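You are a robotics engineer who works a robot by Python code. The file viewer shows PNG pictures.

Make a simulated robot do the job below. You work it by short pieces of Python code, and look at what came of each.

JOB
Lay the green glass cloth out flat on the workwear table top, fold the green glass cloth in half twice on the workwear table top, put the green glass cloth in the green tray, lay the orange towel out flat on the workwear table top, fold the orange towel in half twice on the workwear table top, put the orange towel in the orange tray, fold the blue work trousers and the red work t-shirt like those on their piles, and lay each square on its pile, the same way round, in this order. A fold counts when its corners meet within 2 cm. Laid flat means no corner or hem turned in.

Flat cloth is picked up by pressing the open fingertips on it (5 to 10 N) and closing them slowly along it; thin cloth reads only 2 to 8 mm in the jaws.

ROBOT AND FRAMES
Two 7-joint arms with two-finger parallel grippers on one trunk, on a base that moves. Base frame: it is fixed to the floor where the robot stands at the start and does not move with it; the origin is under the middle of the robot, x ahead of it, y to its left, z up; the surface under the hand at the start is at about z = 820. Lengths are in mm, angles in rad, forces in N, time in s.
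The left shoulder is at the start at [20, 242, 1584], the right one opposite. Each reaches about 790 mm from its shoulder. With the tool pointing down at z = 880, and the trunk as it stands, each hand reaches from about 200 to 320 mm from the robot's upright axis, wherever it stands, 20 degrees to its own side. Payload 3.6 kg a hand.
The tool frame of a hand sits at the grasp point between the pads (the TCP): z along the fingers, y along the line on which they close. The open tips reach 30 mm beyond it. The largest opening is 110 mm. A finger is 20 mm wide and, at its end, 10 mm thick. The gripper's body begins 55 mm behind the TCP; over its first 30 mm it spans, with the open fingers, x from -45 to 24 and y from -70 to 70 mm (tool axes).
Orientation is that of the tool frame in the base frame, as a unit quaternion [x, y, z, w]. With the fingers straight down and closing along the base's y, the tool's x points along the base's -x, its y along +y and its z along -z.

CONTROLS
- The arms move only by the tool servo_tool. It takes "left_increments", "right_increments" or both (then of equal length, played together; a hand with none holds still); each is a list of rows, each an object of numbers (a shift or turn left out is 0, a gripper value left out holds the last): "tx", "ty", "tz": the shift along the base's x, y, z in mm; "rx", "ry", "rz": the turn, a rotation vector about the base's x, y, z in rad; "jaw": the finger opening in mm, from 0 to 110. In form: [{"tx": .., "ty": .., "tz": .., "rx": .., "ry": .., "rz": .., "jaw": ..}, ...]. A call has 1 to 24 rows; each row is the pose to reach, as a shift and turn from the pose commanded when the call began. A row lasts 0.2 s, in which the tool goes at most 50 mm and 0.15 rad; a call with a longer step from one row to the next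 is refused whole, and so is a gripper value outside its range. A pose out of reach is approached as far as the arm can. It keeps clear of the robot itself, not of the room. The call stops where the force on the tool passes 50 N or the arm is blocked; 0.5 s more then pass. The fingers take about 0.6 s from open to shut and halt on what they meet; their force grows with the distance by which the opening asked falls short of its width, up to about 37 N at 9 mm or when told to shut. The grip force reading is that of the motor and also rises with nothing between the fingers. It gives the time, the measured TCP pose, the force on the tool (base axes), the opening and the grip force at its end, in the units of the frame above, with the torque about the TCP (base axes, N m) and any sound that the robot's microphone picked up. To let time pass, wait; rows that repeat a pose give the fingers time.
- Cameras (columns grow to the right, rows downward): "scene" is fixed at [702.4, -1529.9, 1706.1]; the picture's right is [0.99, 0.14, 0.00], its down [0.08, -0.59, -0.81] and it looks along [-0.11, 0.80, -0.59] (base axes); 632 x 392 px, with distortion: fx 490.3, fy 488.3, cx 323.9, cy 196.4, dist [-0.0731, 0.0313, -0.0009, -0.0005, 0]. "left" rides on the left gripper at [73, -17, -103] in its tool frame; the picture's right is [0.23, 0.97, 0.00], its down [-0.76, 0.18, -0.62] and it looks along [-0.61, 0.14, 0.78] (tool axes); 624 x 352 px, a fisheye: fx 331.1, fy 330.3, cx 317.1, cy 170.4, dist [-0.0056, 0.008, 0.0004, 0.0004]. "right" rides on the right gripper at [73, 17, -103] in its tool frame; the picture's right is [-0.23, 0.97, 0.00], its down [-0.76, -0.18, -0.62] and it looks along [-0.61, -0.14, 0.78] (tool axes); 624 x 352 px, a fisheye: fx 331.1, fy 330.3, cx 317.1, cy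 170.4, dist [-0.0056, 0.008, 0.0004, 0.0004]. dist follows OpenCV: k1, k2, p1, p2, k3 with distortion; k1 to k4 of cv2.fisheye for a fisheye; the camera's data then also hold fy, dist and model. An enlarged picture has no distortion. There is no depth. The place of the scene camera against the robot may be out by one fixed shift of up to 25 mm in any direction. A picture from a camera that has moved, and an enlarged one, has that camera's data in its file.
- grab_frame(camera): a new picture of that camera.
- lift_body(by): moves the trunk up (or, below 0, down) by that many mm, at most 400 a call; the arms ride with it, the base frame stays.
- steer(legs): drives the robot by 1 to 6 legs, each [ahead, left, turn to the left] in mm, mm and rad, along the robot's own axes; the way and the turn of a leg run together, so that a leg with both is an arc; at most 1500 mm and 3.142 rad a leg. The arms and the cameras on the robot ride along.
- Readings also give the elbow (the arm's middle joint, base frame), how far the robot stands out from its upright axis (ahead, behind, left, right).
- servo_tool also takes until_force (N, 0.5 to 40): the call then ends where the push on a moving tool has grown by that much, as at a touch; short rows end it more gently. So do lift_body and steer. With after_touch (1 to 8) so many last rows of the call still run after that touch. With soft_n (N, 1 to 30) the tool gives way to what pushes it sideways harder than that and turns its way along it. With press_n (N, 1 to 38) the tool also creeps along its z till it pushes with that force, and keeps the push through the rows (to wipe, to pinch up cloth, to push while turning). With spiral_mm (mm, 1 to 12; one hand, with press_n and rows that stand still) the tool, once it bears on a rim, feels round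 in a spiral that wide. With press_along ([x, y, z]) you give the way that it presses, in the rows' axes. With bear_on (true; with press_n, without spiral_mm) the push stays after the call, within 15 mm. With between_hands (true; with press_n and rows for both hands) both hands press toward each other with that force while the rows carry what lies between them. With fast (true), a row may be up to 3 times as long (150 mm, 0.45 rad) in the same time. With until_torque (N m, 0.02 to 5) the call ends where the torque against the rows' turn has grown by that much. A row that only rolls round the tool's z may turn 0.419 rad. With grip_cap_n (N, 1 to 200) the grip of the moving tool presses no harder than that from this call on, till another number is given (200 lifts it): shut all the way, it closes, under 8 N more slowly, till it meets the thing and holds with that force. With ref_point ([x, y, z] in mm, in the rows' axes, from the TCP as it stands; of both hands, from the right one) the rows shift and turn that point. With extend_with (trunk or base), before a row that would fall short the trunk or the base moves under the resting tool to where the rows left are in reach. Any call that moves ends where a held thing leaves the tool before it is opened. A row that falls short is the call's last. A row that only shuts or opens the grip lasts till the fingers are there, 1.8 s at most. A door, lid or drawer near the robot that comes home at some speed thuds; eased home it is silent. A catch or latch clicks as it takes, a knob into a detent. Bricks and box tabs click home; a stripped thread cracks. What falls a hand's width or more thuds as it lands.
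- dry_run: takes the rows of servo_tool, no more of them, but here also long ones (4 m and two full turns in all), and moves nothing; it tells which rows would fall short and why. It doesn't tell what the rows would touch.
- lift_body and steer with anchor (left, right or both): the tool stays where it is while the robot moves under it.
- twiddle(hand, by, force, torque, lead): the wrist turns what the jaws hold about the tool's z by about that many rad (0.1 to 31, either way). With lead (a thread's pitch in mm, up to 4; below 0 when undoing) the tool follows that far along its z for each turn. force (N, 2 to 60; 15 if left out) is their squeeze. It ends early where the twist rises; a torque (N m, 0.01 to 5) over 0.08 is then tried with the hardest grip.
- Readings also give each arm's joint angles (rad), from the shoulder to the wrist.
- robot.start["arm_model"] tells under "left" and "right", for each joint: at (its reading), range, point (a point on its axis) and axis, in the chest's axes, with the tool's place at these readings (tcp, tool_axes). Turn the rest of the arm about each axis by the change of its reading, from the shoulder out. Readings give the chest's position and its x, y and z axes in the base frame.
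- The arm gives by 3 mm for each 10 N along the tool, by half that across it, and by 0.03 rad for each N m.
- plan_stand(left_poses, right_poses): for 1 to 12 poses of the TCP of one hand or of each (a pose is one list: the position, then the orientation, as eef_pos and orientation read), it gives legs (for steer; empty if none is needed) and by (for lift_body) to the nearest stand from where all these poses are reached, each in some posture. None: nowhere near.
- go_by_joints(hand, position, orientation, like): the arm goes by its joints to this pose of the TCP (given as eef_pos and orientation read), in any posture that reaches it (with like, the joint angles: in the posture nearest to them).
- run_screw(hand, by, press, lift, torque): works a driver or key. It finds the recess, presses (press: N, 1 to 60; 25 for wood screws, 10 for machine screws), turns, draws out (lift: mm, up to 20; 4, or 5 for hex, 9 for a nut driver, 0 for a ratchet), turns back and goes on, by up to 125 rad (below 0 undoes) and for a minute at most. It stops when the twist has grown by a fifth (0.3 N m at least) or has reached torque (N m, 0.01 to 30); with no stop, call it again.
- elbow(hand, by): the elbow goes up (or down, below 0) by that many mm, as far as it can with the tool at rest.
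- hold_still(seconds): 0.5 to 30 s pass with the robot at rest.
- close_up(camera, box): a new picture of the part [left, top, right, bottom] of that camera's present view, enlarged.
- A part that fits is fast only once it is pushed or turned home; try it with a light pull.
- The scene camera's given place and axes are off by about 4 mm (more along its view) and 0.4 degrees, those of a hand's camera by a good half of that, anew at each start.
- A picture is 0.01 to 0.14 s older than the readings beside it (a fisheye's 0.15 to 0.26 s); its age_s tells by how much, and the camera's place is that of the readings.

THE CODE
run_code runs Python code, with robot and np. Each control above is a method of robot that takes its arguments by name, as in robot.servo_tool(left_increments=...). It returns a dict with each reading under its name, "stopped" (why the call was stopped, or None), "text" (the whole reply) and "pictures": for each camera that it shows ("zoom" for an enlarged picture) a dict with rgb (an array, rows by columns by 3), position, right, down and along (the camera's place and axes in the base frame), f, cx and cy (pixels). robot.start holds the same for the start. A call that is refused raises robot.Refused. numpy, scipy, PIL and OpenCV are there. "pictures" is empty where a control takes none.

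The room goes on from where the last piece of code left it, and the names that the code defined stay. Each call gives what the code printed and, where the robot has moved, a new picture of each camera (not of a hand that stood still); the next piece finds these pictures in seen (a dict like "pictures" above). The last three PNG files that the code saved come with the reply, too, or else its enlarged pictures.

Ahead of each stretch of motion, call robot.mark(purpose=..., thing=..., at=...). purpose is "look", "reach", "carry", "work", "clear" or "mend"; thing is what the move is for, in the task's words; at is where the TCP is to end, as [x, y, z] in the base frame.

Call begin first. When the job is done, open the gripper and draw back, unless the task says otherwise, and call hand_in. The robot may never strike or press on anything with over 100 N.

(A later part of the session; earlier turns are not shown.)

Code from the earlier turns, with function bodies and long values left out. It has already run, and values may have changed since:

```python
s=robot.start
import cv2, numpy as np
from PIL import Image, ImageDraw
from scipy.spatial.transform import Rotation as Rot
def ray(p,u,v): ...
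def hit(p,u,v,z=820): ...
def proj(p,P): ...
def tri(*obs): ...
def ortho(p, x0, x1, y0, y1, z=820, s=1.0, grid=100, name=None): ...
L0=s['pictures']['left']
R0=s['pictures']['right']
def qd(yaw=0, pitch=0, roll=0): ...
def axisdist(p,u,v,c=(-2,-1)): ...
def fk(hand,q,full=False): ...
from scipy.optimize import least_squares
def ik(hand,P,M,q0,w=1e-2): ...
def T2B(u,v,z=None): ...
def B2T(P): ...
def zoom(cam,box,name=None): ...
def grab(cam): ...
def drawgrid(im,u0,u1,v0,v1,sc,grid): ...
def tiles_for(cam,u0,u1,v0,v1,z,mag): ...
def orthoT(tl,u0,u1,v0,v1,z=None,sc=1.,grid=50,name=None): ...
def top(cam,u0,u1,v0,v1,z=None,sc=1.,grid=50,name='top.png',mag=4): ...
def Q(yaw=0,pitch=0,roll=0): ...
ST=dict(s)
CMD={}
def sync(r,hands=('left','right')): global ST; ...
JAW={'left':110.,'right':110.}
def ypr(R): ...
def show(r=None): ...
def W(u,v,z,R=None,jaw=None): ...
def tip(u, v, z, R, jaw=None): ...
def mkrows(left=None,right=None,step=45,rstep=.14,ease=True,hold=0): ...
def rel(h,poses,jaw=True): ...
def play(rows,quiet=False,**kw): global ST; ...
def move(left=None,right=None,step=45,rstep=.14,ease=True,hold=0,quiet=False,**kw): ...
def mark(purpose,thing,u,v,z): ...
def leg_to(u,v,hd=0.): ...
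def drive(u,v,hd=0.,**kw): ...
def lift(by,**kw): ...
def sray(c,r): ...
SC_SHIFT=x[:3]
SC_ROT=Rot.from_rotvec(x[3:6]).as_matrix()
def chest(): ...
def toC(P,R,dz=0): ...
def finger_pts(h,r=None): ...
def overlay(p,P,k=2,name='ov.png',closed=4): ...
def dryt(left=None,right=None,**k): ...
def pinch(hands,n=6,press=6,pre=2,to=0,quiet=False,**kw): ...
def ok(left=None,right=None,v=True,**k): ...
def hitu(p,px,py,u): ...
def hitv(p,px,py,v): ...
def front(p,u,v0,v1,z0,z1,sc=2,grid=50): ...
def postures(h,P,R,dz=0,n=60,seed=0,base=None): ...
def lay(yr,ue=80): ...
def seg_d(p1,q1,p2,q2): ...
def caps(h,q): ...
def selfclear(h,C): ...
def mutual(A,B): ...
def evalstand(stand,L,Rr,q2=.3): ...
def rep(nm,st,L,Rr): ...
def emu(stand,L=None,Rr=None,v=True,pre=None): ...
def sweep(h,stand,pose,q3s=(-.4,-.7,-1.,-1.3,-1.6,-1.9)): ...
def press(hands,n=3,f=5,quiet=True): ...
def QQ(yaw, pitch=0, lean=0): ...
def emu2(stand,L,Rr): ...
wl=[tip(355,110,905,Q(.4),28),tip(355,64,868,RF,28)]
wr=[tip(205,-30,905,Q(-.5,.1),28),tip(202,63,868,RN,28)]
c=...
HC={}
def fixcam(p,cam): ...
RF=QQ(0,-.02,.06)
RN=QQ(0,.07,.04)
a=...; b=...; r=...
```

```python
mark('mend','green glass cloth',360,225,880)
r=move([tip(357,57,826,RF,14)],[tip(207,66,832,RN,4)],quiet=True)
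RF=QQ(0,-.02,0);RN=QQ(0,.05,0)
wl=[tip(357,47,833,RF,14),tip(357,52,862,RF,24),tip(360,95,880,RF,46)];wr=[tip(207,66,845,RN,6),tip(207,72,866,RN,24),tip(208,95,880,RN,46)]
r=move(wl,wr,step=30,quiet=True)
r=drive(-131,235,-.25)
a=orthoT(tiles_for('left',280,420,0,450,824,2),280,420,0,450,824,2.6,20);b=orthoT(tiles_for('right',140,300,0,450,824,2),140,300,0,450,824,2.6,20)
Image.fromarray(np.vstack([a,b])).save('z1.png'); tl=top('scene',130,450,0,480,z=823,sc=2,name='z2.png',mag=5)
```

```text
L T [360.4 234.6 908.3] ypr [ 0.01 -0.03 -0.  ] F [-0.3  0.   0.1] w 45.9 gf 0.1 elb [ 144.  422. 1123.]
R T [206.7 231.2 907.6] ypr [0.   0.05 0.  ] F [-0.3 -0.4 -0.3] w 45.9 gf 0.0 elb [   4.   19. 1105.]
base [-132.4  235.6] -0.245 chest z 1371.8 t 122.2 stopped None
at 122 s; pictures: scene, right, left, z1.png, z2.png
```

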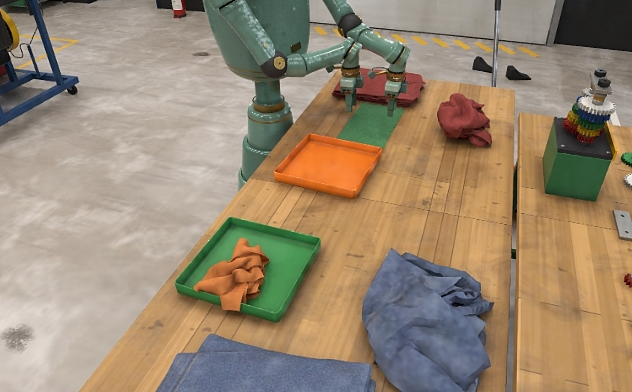

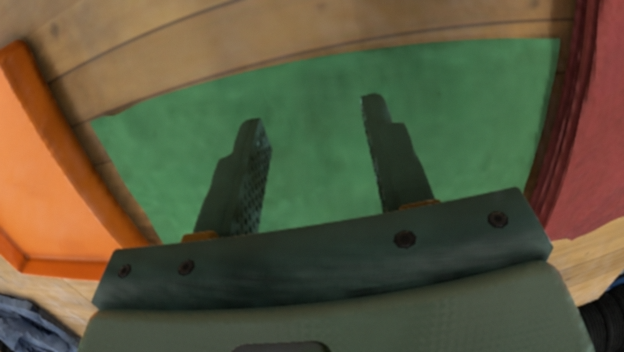

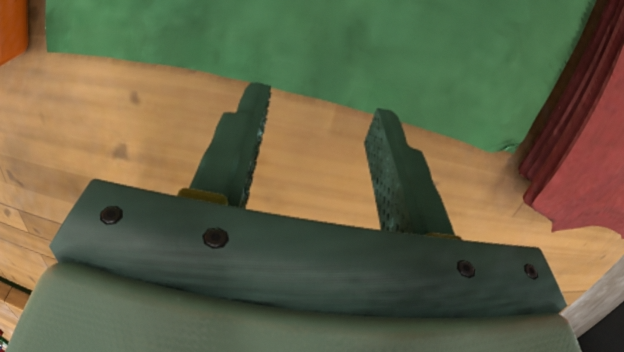

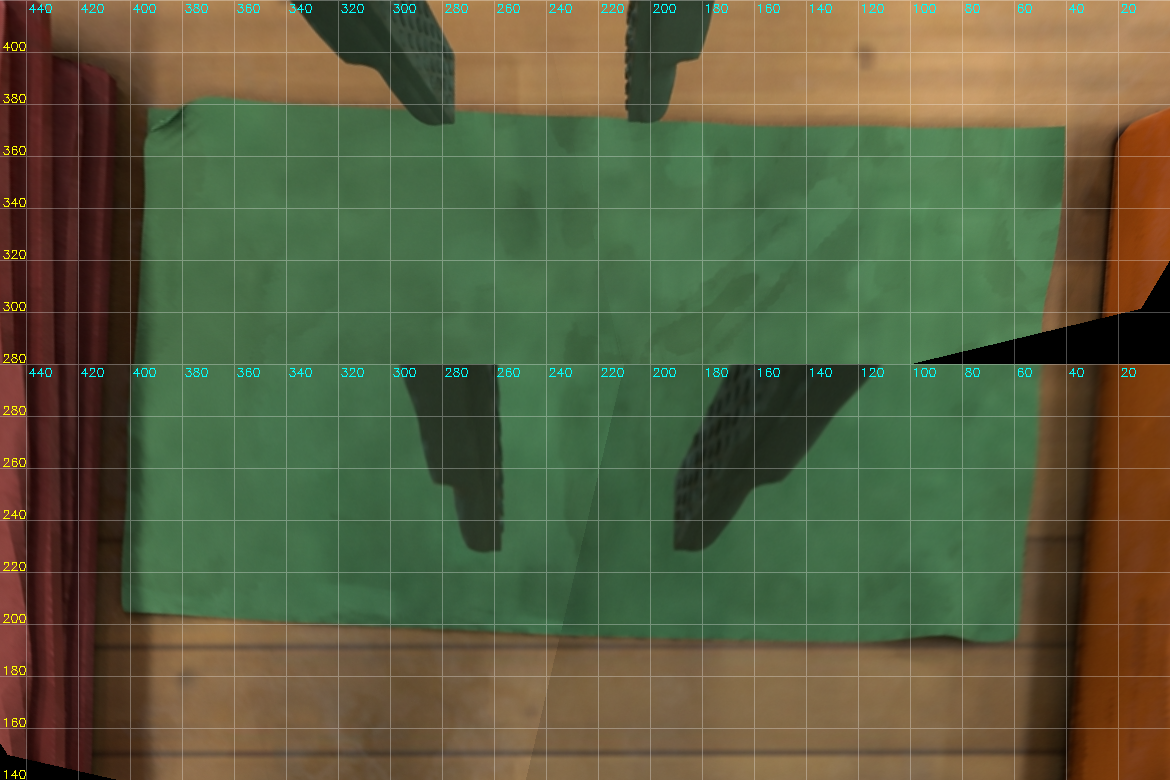

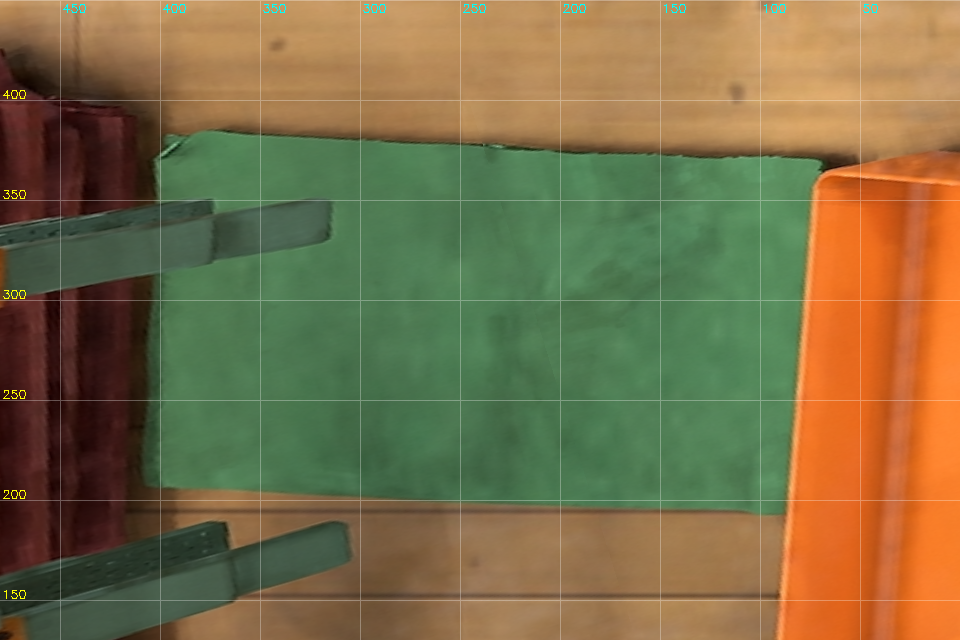

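```python
mark('reach','green glass cloth',361,218,852)
RF=QQ(-.06,-.0,0);RN=QQ(-.06,.03,0)
r=move([tip(360,219,850,RF,46),tip(360,218,826,RF,46)],[tip(211,228,850,RN,46),tip(211,228,826,RN,46)],step=25,quiet=True)
r=press(['left','right'],4,8,False)
r=pinch(['left','right'],n=2,pre=1,press=8)
a=zoom('left',[200,0,440,170]);b=zoom('right',[190,0,430,170]);Image.fromarray(np.hstack([a['rgb'],b['rgb']])[50:550]).save('z1.png')
c=zoom('scene',[325,85,415,155],'z3.png')
```

```text
L T [360.1 217.1 852.9] ypr [-0.06  0.    0.  ] F [-0.8  0.8  7.3] w 45.9 gf 0.0 elb [ 151.  395. 1133.]
R T [209.3 229.8 851.2] ypr [-0.06  0.03 -0.  ] F [-1.2 -0.8  8.4] w 46.0 gf 0.1 elb [   5.   33. 1109.]
base [-132.4  235.3] -0.245 chest z 1373.1 t 124.5 stopped None
  > left joints allow a turn about the tool's z of: [4.189, -1.745] | right joints allow a turn about the tool's z of: [0.175, -4.538]
L T [360.1 217.5 852.8] ypr [-0.06  0.   -0.01] F [-0.1 -0.4  7.1] w 2.9 gf 3.6 elb [ 147.  397. 1134.]
R T [210.  229.5 852.4] ypr [-0.06  0.03  0.  ] F [-0.6  0.9  7.4] w 3.3 gf 36.9 elb [   5.   33. 1109.]
base [-132.4  235.3] -0.245 chest z 1372.9 t 131.2 stopped None
  > left joints allow a turn about the tool's z of: [4.189, -1.745] | right joints allow a turn about the tool's z of: [0.175, -4.538]
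at 131 s; pictures: scene, right, left, z1.png, z3.png
```

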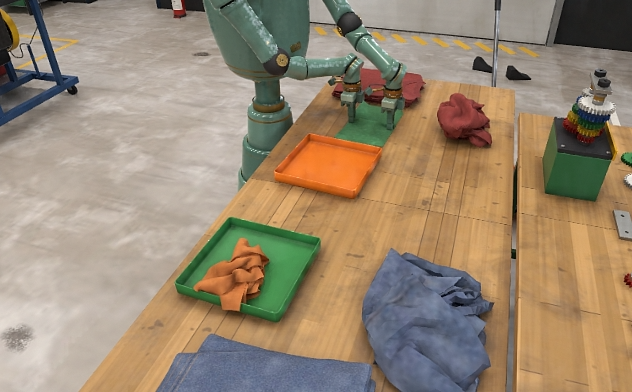

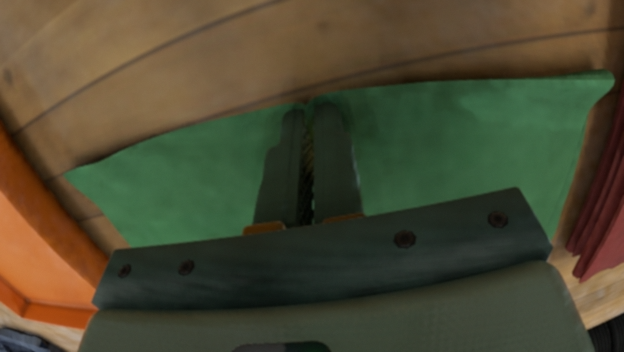

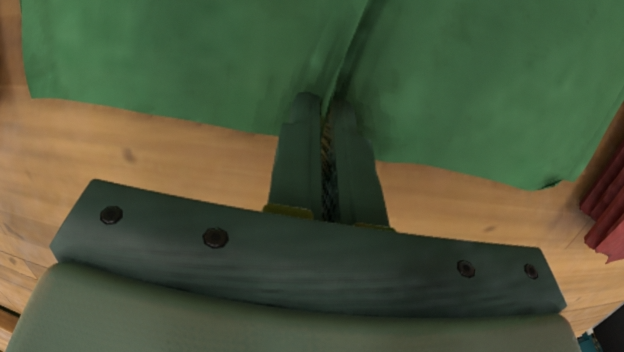

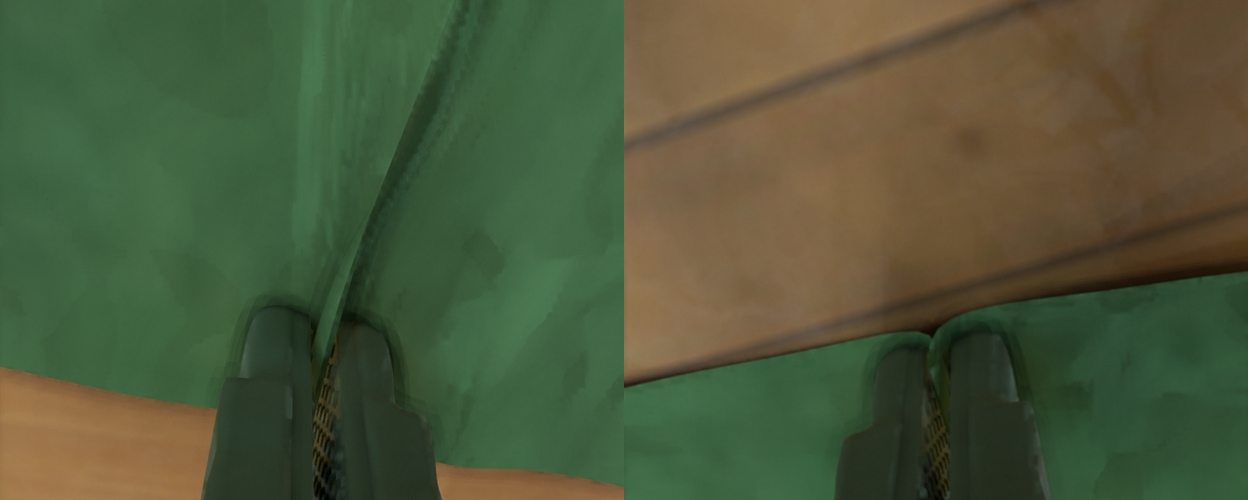

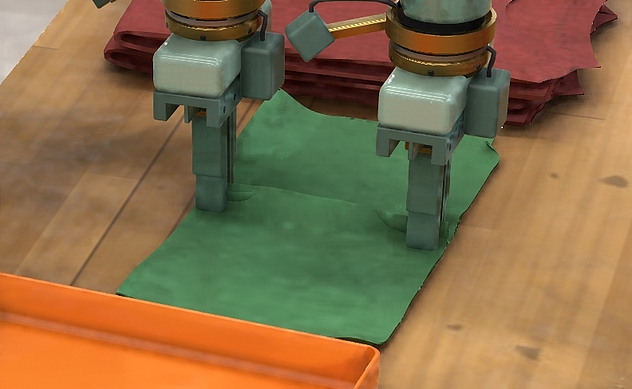

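```python
r=robot.servo_tool(left_increments=[{'jaw':0.0}],grip_cap_n=30); sync(r); show(r)
def pair(uc,v,z,p=0,yaw=-.06,half=75):
    d=np.array([np.cos(yaw),np.sin(yaw)])*half
    return tip(uc+d[0],v+d[1],z,QQ(yaw,p)),tip(uc-d[0],v-d[1],z,QQ(yaw,p+.03))
def pp(pts,**k):
    w=[pair(*x,**k) for x in pts]; return [a for a,b in w],[b for a,b in w]
for p in(0,.25):
    print(p,ok(*pp([(285,224,900,p/2),(290,240,970,p),(295,290,1015,p),(295,250,985,p),(290,180,920,p/2),(285,140,870,0),(285,110,828,0)])))
```

```text
L T [360.4 217.3 852.8] ypr [-0.06 -0.   -0.  ] F [-0.1  2.5  7.3] w 2.6 gf 37.0 elb [ 150.  396. 1135.]
R T [210.  229.5 852.4] ypr [-0.06  0.03  0.  ] F [-0.   0.1  7.6] w 3.3 gf 36.8 elb [   5.   33. 1109.]
base [-132.4  235.3] -0.245 chest z 1372.9 t 131.9 stopped None
  > left joints allow a turn about the tool's z of: [4.189, -1.745]
12 rows: left hand would fall short: row 11, 12 (row 11: the arm is stretched; short by 10.0 mm and 0.0 rad; the last pose is in reach with the trunk moved by -150.0 mm; with extend_with the robot looks for a place from which the rows are in reach)
0 False
12 rows: left hand would fall short: row 11, 12 (row 11: the arm is stretched; short by 10.0 mm and 0.0 rad; the last pose is in reach with the trunk moved by -150.0 mm; with extend_with the robot looks for a place from which the rows are in reach)
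0.25 False
at 132 s; pictures: scene
```

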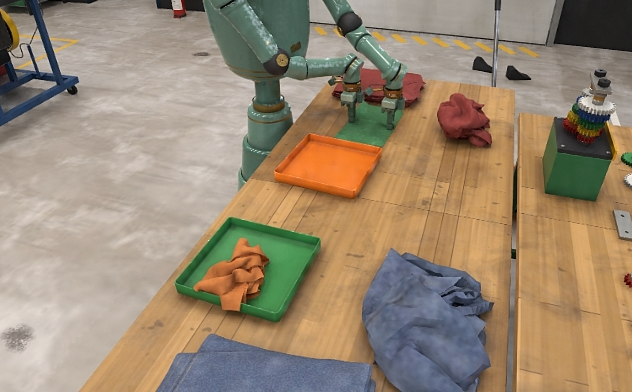

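```python
mark('work','green glass cloth',360,290,1040)
wl,wr=pp([(285,225,900,0),(285,245,970,0),(285,290,1008,0)])
r=move(wl,wr,step=30)
c=zoom('scene',[320,35,430,145],'z3.png')
```

```text
L T [ 359.5  284.7 1033.9] ypr [-0.06 -0.    0.  ] F [-0.5  0.1 -0.4] w 2.6 gf 37.4 elb [ 151.  464. 1126.]
R T [ 208.8  292.1 1034.3] ypr [-0.05  0.03 -0.  ] F [ 0.5 -0.3 -0.3] w 3.3 gf 37.1 elb [  68.   43. 1160.]
base [-132.4  235.3] -0.245 chest z 1371.9 t 134.5 stopped None
  > left joints allow a turn about the tool's z of: [4.712, -1.047] | right joints allow a turn about the tool's z of: [0.873, -3.316]
at 135 s; pictures: scene, right, left, z3.png
```

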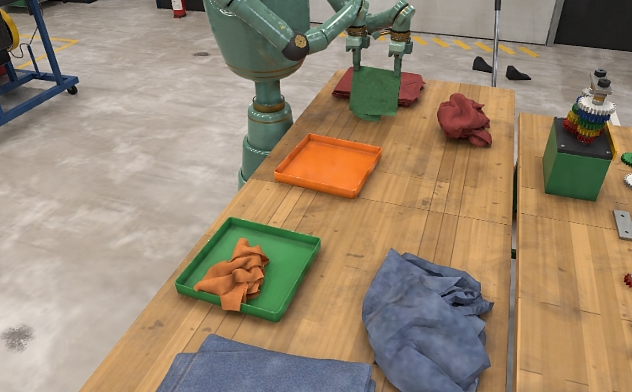

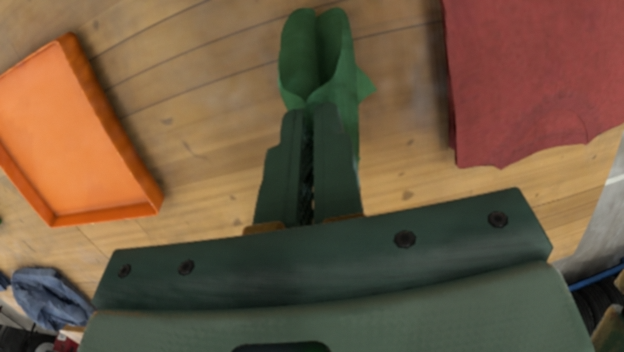

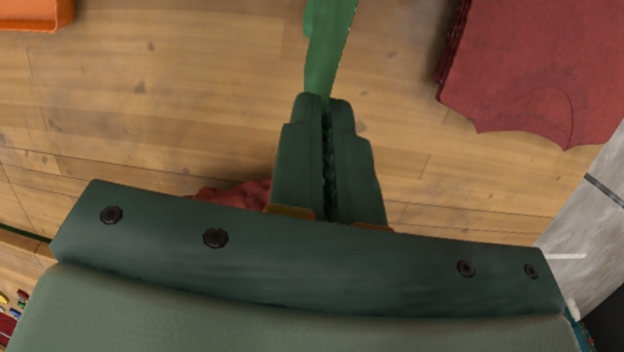

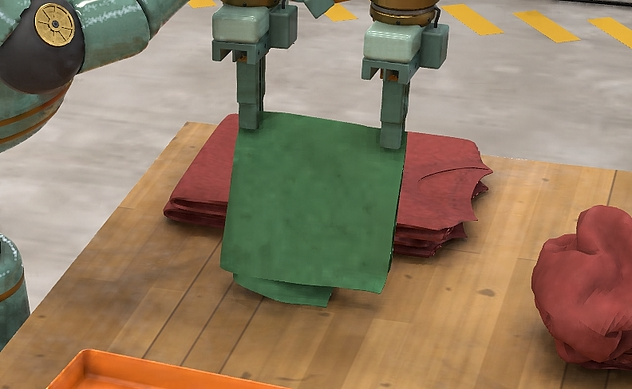

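```python
c=zoom('scene',[340,60,415,125],'z1.png'); b=zoom('right',[250,0,400,130],'z2.png'); a=zoom('left',[270,0,390,120],'z3.png')
```

```text
at 137 s; pictures: z1.png, z2.png, z3.png
```

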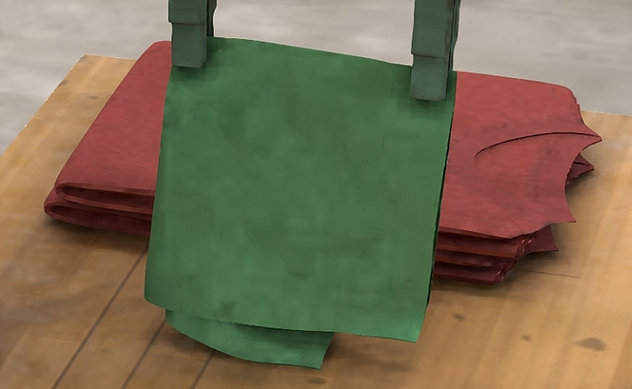

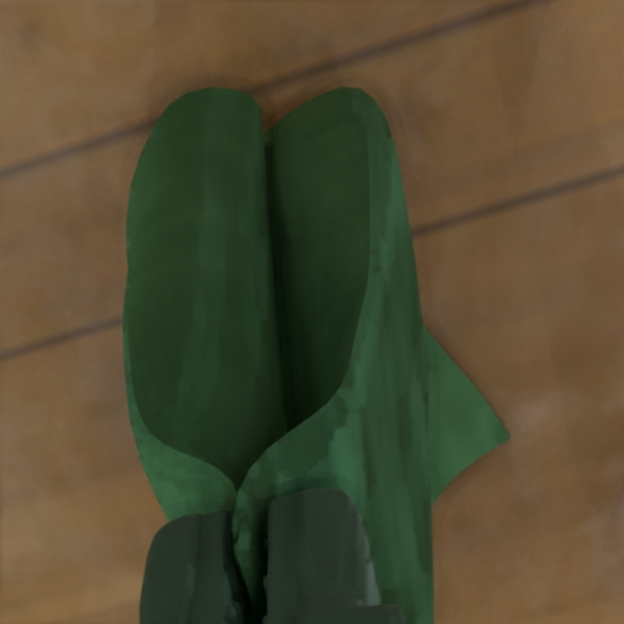

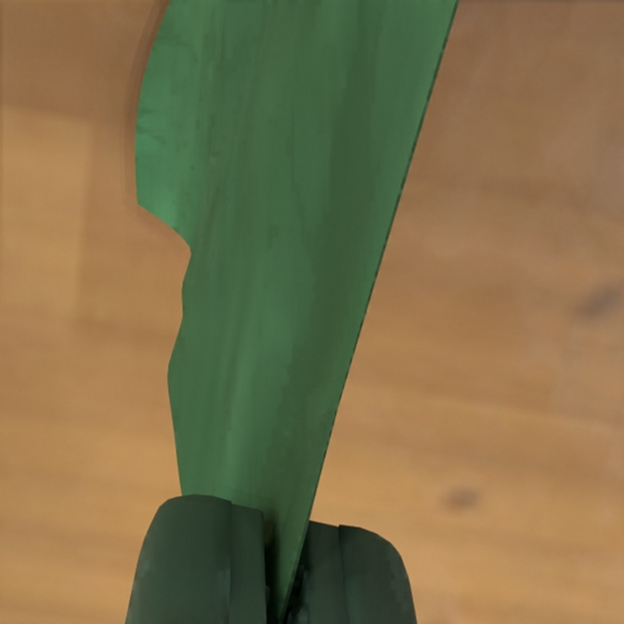

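```python
mark('mend','green glass cloth',290,210,1125)
RH=QQ(-1.5,0.1,.78)
wl=[tip(365,290,1040,QQ(-.06),24),tip(385,330,1075,QQ(0,.2),30),tip(360,470,1060,QQ(0,.3),40),tip(300,540,1020,QQ(0,.3),40)]
wr=[tip(212,285,1040,QQ(-.06,.03)),tip(225,265,1070,QQ(-.3,0,.1)),tip(265,245,1095,QQ(-.9,0,.45)),tip(300,235,1105,RH)]
print(ok(wl,wr))
```

```text
True
at 137 s; pictures: scene
```

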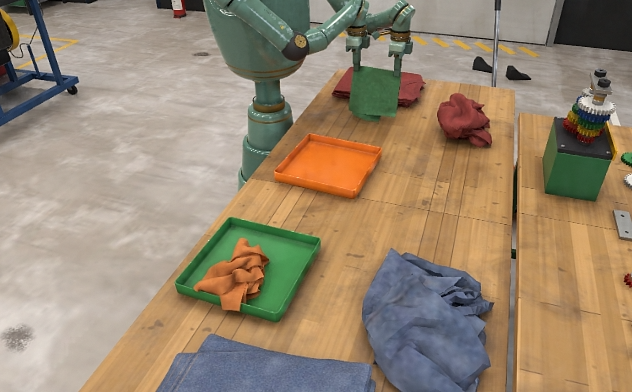

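```python
r=robot.servo_tool(left_increments=[{'jaw':22.0}],grip_cap_n=200); JAW['left']=22.; ST=r
wl=[tip(368,290,1050,QQ(-.06),24),tip(385,335,1085,Q(-.1,.2),30),tip(330,450,1080,Q(-.4,.5),50),tip(215,490,1070,Q(-.8,.7),70)]
if not ok(wl,wr): wl=[tip(368,290,1050,QQ(-.06),24),tip(385,335,1085,Q(-.1,.2),30),tip(330,450,1080,Q(-.3,.5),50),tip(230,470,1070,Q(-.5,.7),70)]
if ok(wl,wr):
    r=move(wl,wr,step=35)
    c=zoom('scene',[320,20,430,140],'z3.png'); a=zoom('left',[100,0,420,230],'z1.png')
```

```text
!! left off by 5.4 0.006
L T [ 200.1  505.3 1088. ] ypr [-0.8   0.7   0.01] F [ 1.  -0.6  0. ] w 69.9 gf 0.0 elb [-154.  688. 1186.]
R T [ 296.9  214.1 1121.7] ypr [-1.47 -0.77  0.17] F [-0.1 -0.1 -0.5] w 3.3 gf 37.5 elb [  50.  -56. 1145.]
base [-132.4  235.3] -0.245 chest z 1372.2 t 142.2 stopped None
  > left joints allow a turn about the tool's z of: [2.967, -2.967] | right joints allow a turn about the tool's z of: [0.175, -5.76]
at 143 s; pictures: scene, right, left, z3.png, z1.png
```

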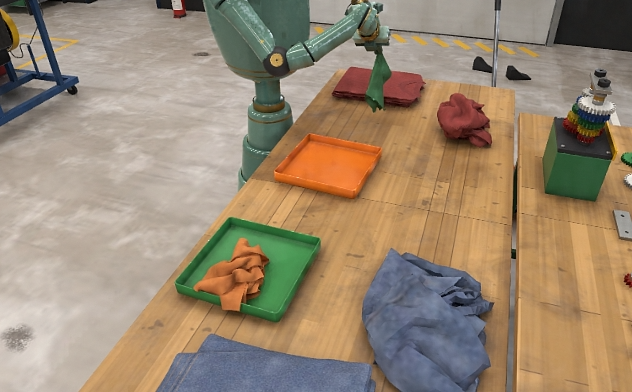

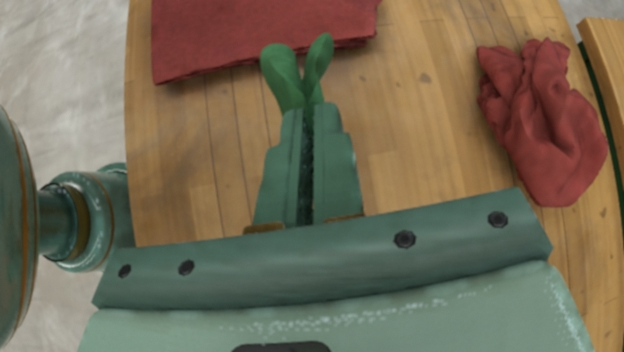

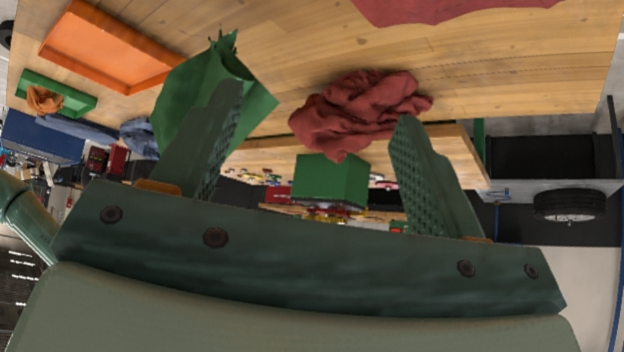

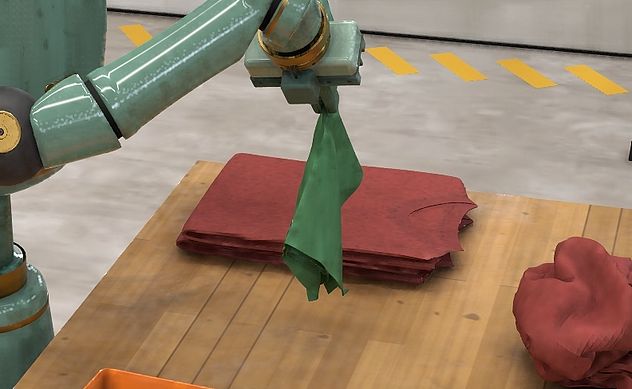

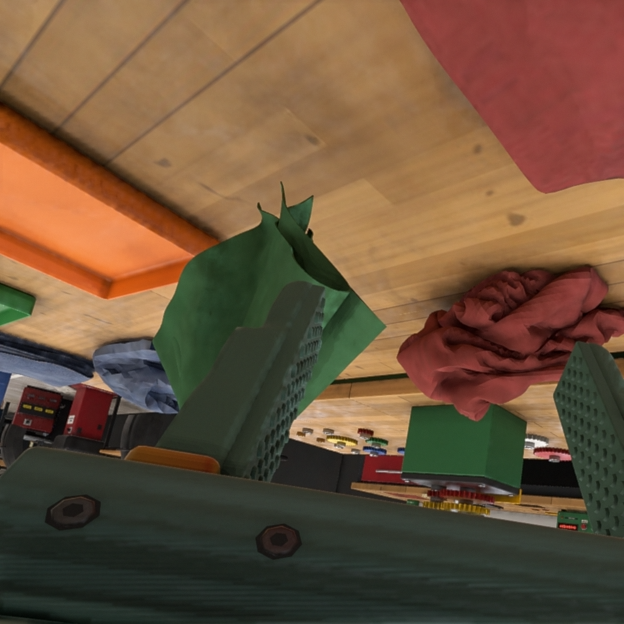

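```python
RH2=QQ(-1.57,0.0,.75)
for ue in(95,115,135):
    wr=[tip(ue+295,215,1105,RH),tip(ue+260,220,1065,RH),tip(ue+165,230,975,RH),tip(ue+60,240,875,RH2),tip(ue,245,838,RH2)]
    if ok(None,wr):
        print(ue); mark('work','green glass cloth',ue,225,860)
        r=move(None,wr[:1],step=25,quiet=True); r=robot.hold_still(seconds=.6)
        r=move(None,wr[1:],step=26)
        tl=top('scene',50,450,0,480,z=824,sc=2,name='z2.png',mag=5); c=zoom('scene',[310,85,420,155],'z3.png'); break
```

```text
95
L T [ 200.1  505.2 1088. ] ypr [-0.8  0.7  0. ] F [0.3 0.2 0.5] w 69.9 gf 0.1 elb [-154.  688. 1186.]
R T [ 97.1 225.3 857.9] ypr [-1.56 -0.75  0.01] F [ 0.8 -0.1  4.9] w 3.7 gf 37.2 elb [-148.  -47. 1060.]
base [-132.4  235.3] -0.245 chest z 1372.2 t 149.5 stopped None
  > right joints allow a turn about the tool's z of: [0.873, -6.283]
at 150 s; pictures: scene, right, z2.png, z3.png
```

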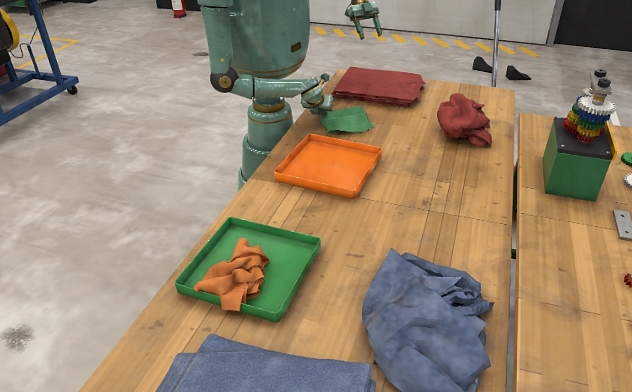

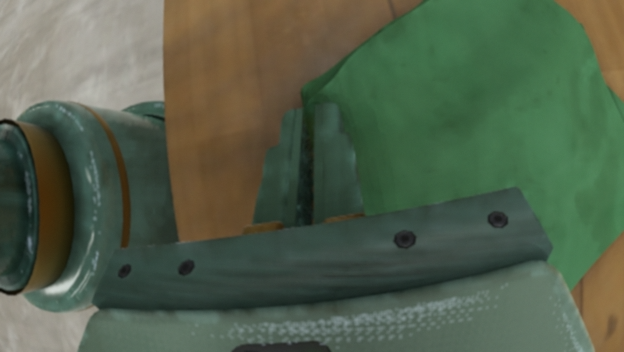

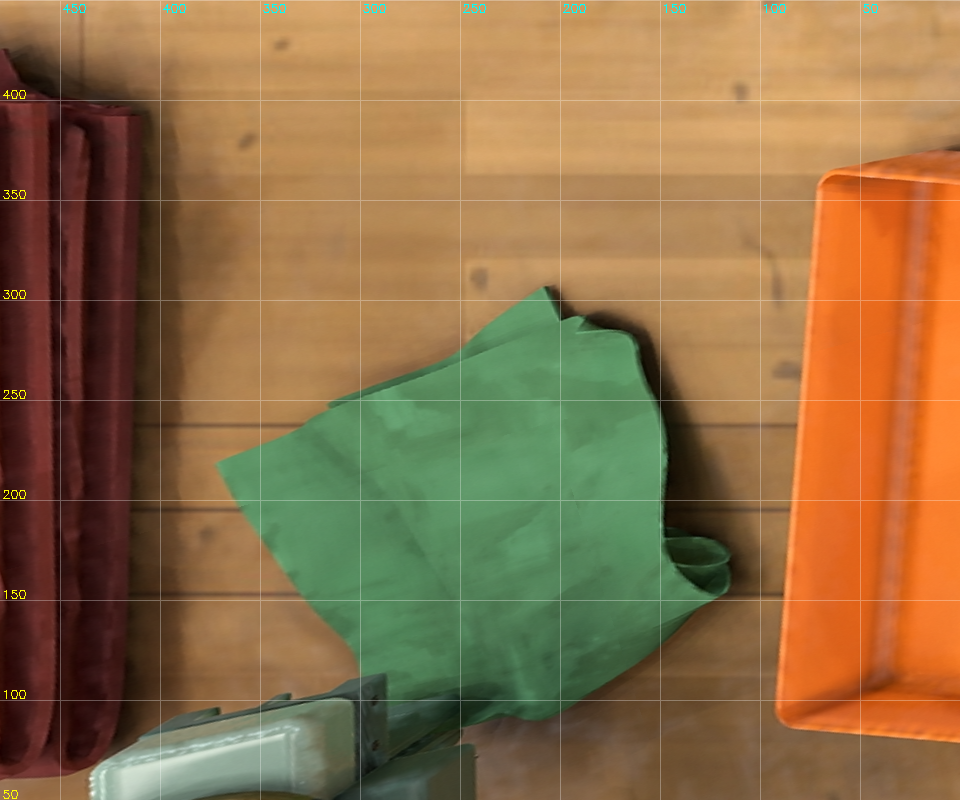

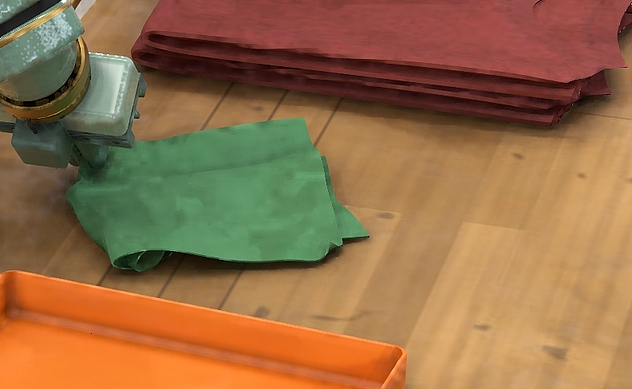

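```python
mark('mend','green glass cloth',270,200,950)
r=move(None,[tip(97,245,842,RH2,26)],quiet=True)
wl=[tip(230,400,1020,Q(-.4,.3),50),tip(270,225,935,Q(0,0),40)]
wr=[tip(92,222,875,QQ(-1.5,0,.6),30),tip(130,20,950,Q(-.5,0),36)]
if ok(wl,wr):
    r=move(wl,wr)
    tl=tiles_for('left',150,340,90,390,828,3); orthoT(tl,150,340,90,390,828,4,20,'z1.png'); c=zoom('scene',[335,105,385,140],'z3.png')
```

```text
14 rows: left hand would fall short: row 1, 2, 3, 4, 5, 6, 7 (row 1: joint 4 at its end (1 is at the shoulder); short by 8.0 mm and 0.035 rad; another posture of the arm reaches the last pose; with extend_with the robot looks for a place from which the rows are in reach)
at 150 s; pictures: scene, right
```

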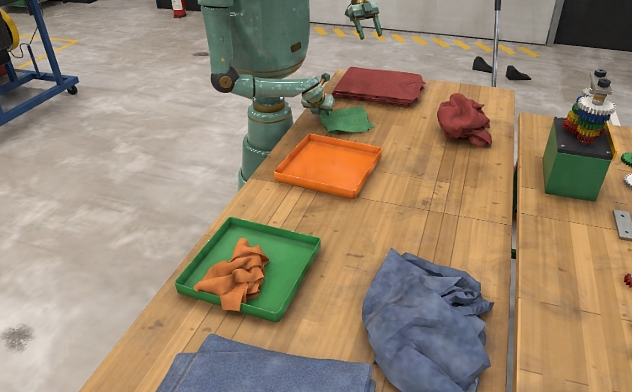

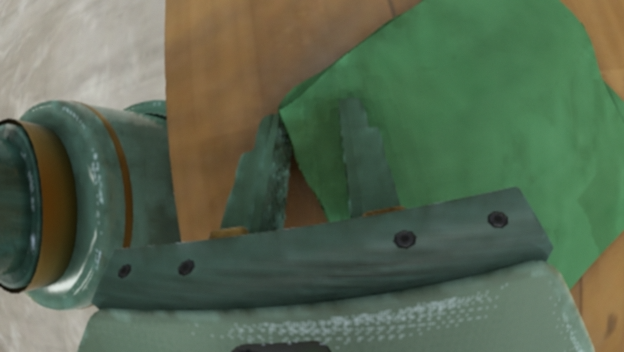

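```python
wl=[tip(290,420,1010,Q(-.5,.45),50),tip(280,225,935,Q(0,0),40)]
if ok(wl,wr):
    r=move(wl,wr)
    tl=tiles_for('left',170,350,90,390,828,3); orthoT(tl,170,350,90,390,828,4,20,'z1.png'); c=zoom('scene',[335,105,385,140],'z3.png')
```

```text
L T [281.1 223.7 965.6] ypr [ 0.  0. -0.] F [-0.5  0.2  0.3] w 39.4 gf 0.2 elb [  75.  418. 1085.]
R T [129.7  17.3 977.4] ypr [-0.5 -0.  -0. ] F [-0.7  0.9  0.7] w 35.2 gf 0.1 elb [ -77. -180. 1127.]
base [-132.4  235.3] -0.245 chest z 1371.9 t 153.6 stopped None
  > left joints allow a turn about the tool's z of: [4.887, -0.524] | right joints allow a turn about the tool's z of: [0.873, -5.061]
at 154 s; pictures: scene, right, left, z1.png, z3.png
```

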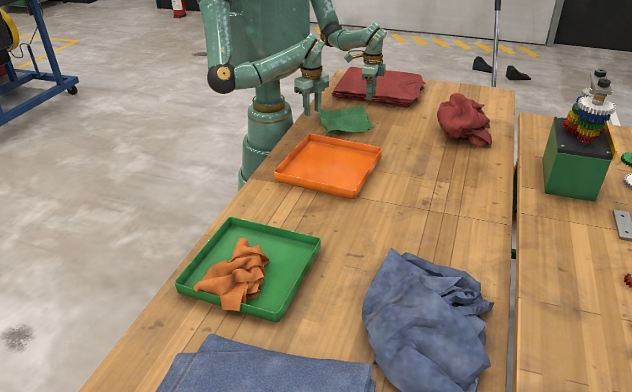

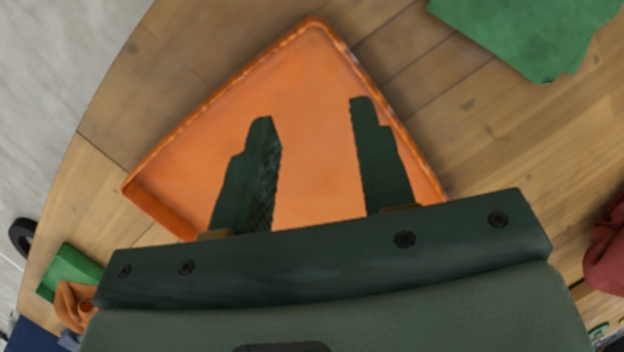

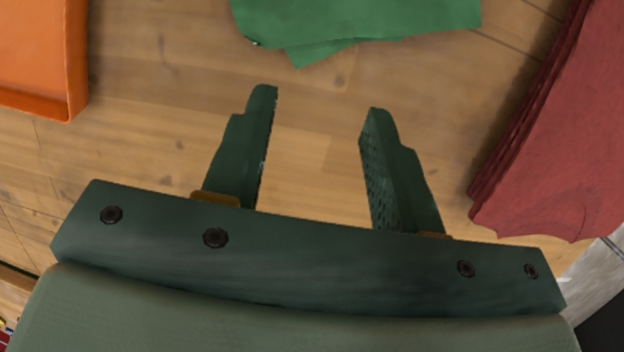

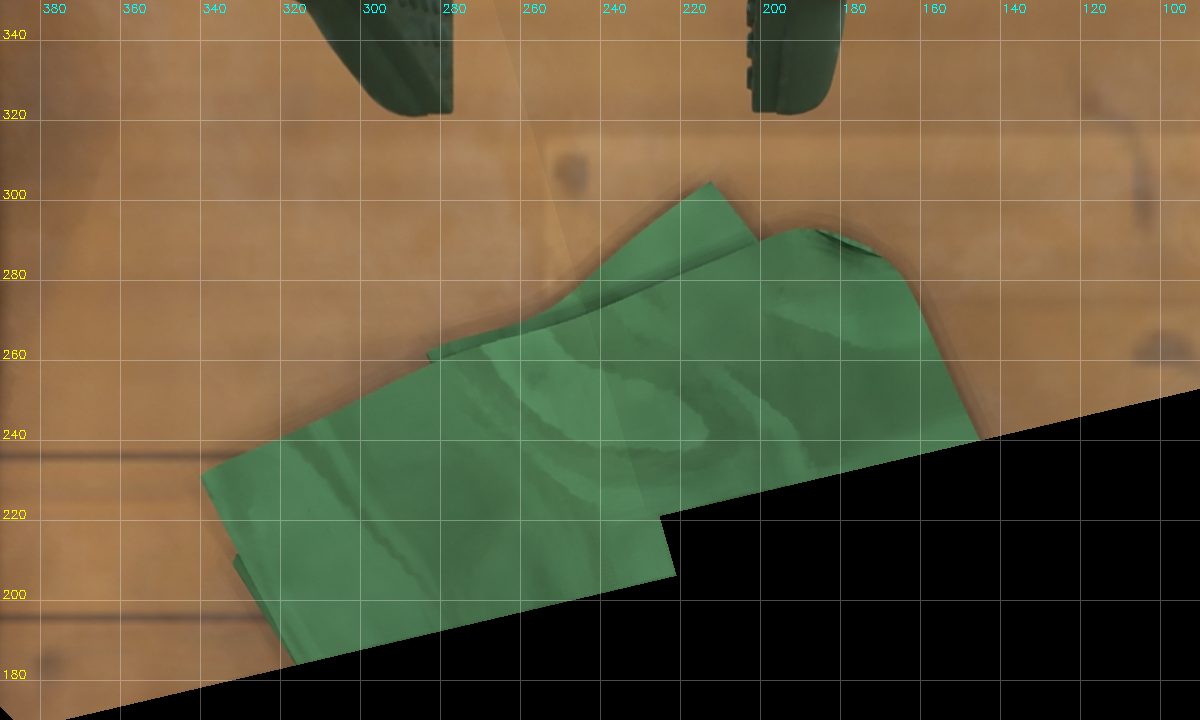

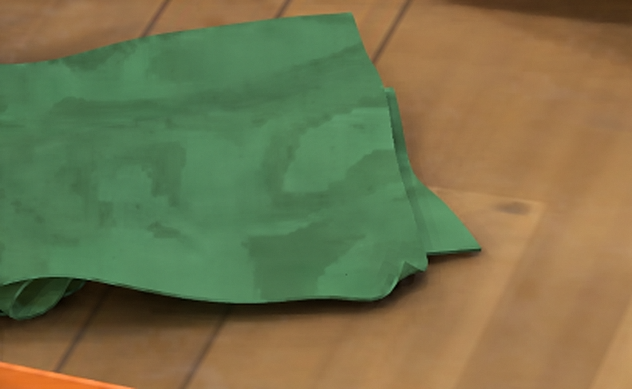

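```python
mark('mend','orange tray',235,3,862)
R=Q(-.083)
wr=[tip(215,45,900,Q(-.2),6),tip(235,50,870,R,4),tip(235,49,833,R,4)]
wl=[tip(290,300,935,Q(0)),tip(300,370,940,Q(0)),tip(300,390,945,Q(0))]
if ok(wl,wr):
    r=move(wl,wr,quiet=True)
    r=move(None,[tip(231.5,5,833,R,4)],step=10)
    mark('mend','green glass cloth',273,172,852)
    R=Q(.45)
    r=move(None,[tip(236,25,850,Q(0),10),tip(262,130,878,Q(.35),30),tip(273,171,858,R,32)])
    tl=tiles_for('right',220,330,110,250,828,3); orthoT(tl,220,330,110,250,828,5,20,'z1.png'); c=zoom('scene',[335,105,385,140],'z3.png')
```

```text
!! right off by 5.0 0.01
L T [301.1 389.3 976.3] ypr [ 0.  0. -0.] F [-0.2  0.4  0.8] w 39.4 gf 0.0 elb [  60.  534. 1083.]
R T [234.2   6.3 864.3] ypr [-0.09 -0.    0.  ] F [-0.6  0.8  0.2] w 4.5 gf 0.1 elb [ -20. -124. 1117.]
base [-132.4  235.3] -0.245 chest z 1372.0 t 157.2 stopped None
  > right joints allow a turn about the tool's z of: [2.269, -4.189]
L T [301.3 389.3 976.3] ypr [-0.  0. -0.] F [-0.7  0.4 -0.1] w 39.4 gf 0.0 elb [  60.  534. 1083.]
R T [274.7 174.4 889.7] ypr [ 0.45 -0.    0.01] F [ 0.3 -0.1  0.7] w 31.6 gf 0.0 elb [  52.   -0. 1142.]
base [-132.4  235.3] -0.245 chest z 1372.0 t 158.8 stopped None
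  > right joints allow a turn about the tool's z of: [2.094, -3.84]
at 159 s; pictures: scene, right, left, z1.png, z3.png
```

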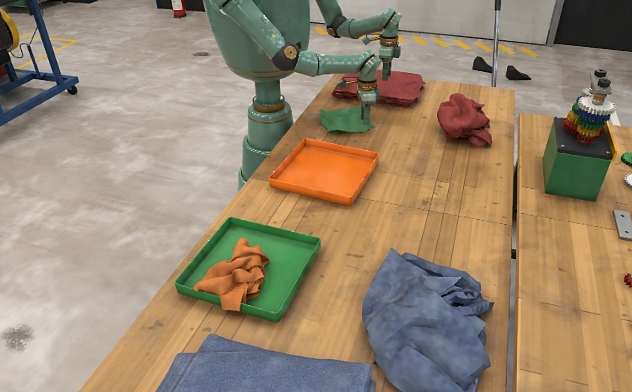

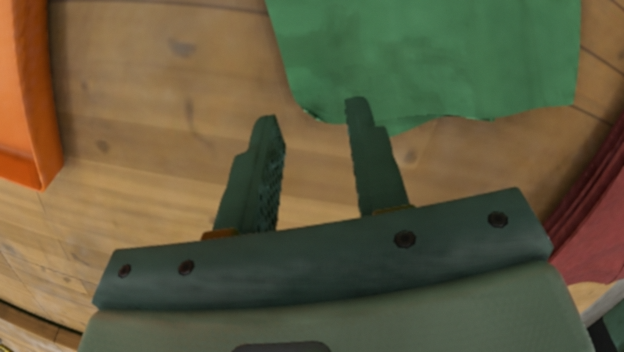

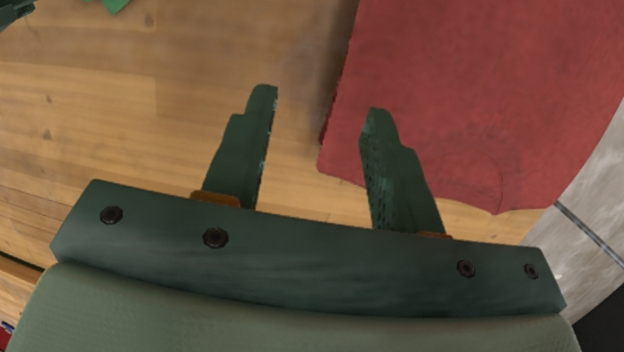

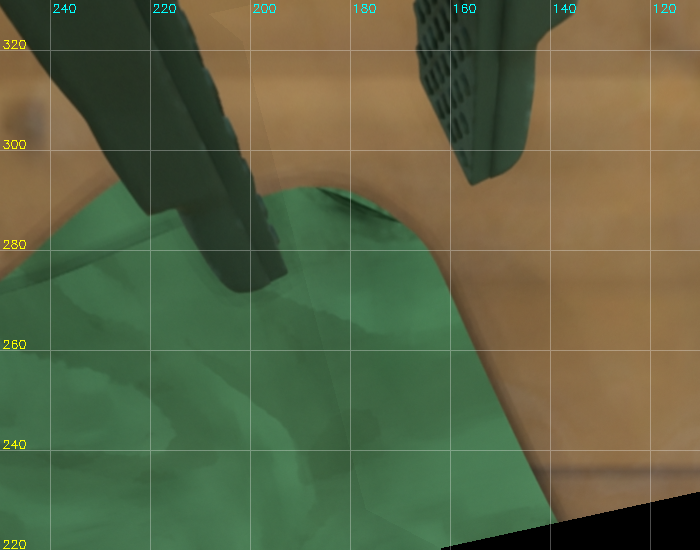

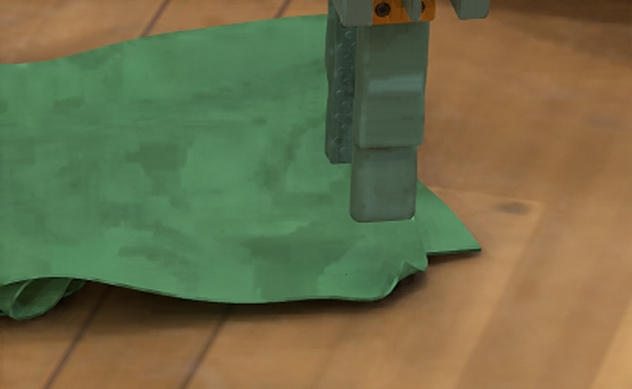

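```python
def down(hands,z=826,f=5,n=4,step=20):
    w={h:[tip(*B2T(CMD[h][0]+30*CMD[h][1].apply([0,0,1]))[:2],z,CMD[h][1])] for h in hands}
    move(w.get('left'),w.get('right'),step=step,quiet=True); return press(hands,n,f)
R=Q(.45)
r=move(None,[tip(268,168,828,R,32)],step=15,quiet=True)
r=press(['right'],4,5)
r=pinch(['right'],n=1,pre=1,press=6)
b=zoom('right',[230,30,390,170],'z1.png')
if r['right_grip_width']>1:
    wr=[tip(264,160,860,R),tip(235,90,930,Q(.2)),tip(190,-20,960,Q(-.1))]
    if ok(None,wr): r=move(None,wr,step=30)
    tl=top('scene',30,400,-60,420,z=824,sc=2,name='z2.png',mag=5); c=zoom('scene',[310,85,410,155],'z3.png')
```

```text
L T [300.8 389.5 976.5] ypr [ 0.  0. -0.] F [-0.5 -0.7 -0.4] w 39.4 gf 0.1 elb [  60.  534. 1083.]
R T [269.8 170.2 855.6] ypr [ 0.44 -0.    0.  ] F [-1.8  0.7  6. ] w 0.0 gf 26.8 elb [  51.    8. 1136.]
base [-132.4  235.3] -0.245 chest z 1372.0 t 161.8 stopped None
  > right joints allow a turn about the tool's z of: [2.094, -3.665]
at 162 s; pictures: scene, right, z1.png
```

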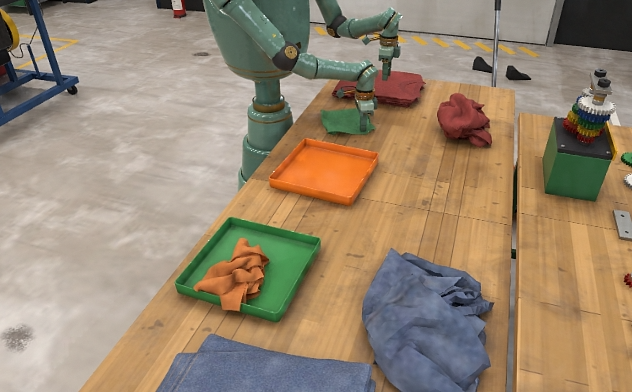

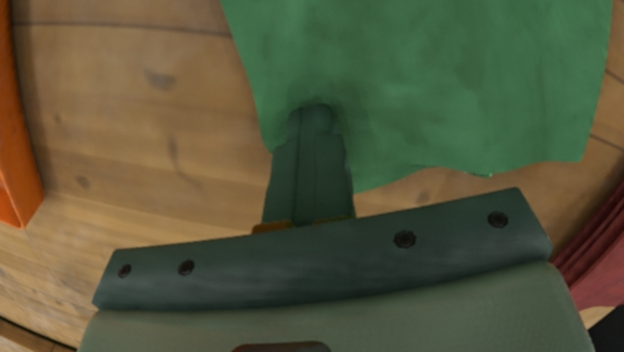

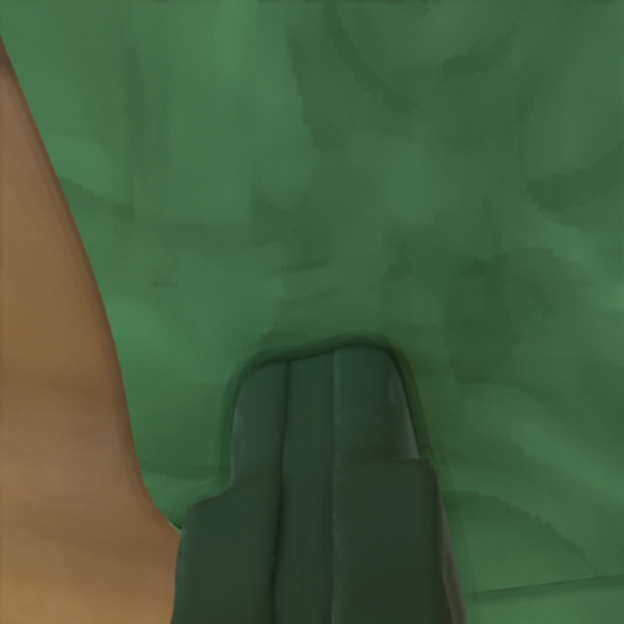

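```python
p=B2T(CMD['right'][0])
r=move(None,[W(278,125,p[2]-2,R)],step=12,ease=False,press_n=4)
r=move(None,[tip(278,122,836,R,4),tip(280,108,850,R,32)],step=20)
tl=tiles_for('right',220,330,60,200,823,3); orthoT(tl,220,330,60,200,823,5,20,'z1.png'); c=zoom('scene',[335,105,395,145],'z3.png')
```

```text
L T [300.9 389.6 976.4] ypr [-0.  0. -0.] F [ 0.5 -0.4 -0.1] w 39.4 gf 0.0 elb [  60.  534. 1083.]
R T [278.4 126.2 855.1] ypr [0.45 0.   0.  ] F [-1.3  2.4  5.5] w 0.0 gf 26.1 elb [  47.  -23. 1137.]
base [-132.4  235.3] -0.245 chest z 1372.0 t 163.4 stopped None
  > right joints allow a turn about the tool's z of: [2.443, -3.665]
L T [301.4 389.2 976.4] ypr [-0.  0. -0.] F [-0.3  0.9 -0.4] w 39.4 gf 0.1 elb [  60.  534. 1083.]
R T [279.5 106.5 877.7] ypr [ 0.45  0.   -0.  ] F [0.7 0.5 0.6] w 31.9 gf 0.2 elb [  40.  -48. 1137.]
base [-132.4  235.3] -0.245 chest z 1373.4 t 164.5 stopped None
  > right joints allow a turn about the tool's z of: [2.443, -3.665]
at 165 s; pictures: scene, right, z1.png, z3.png
```

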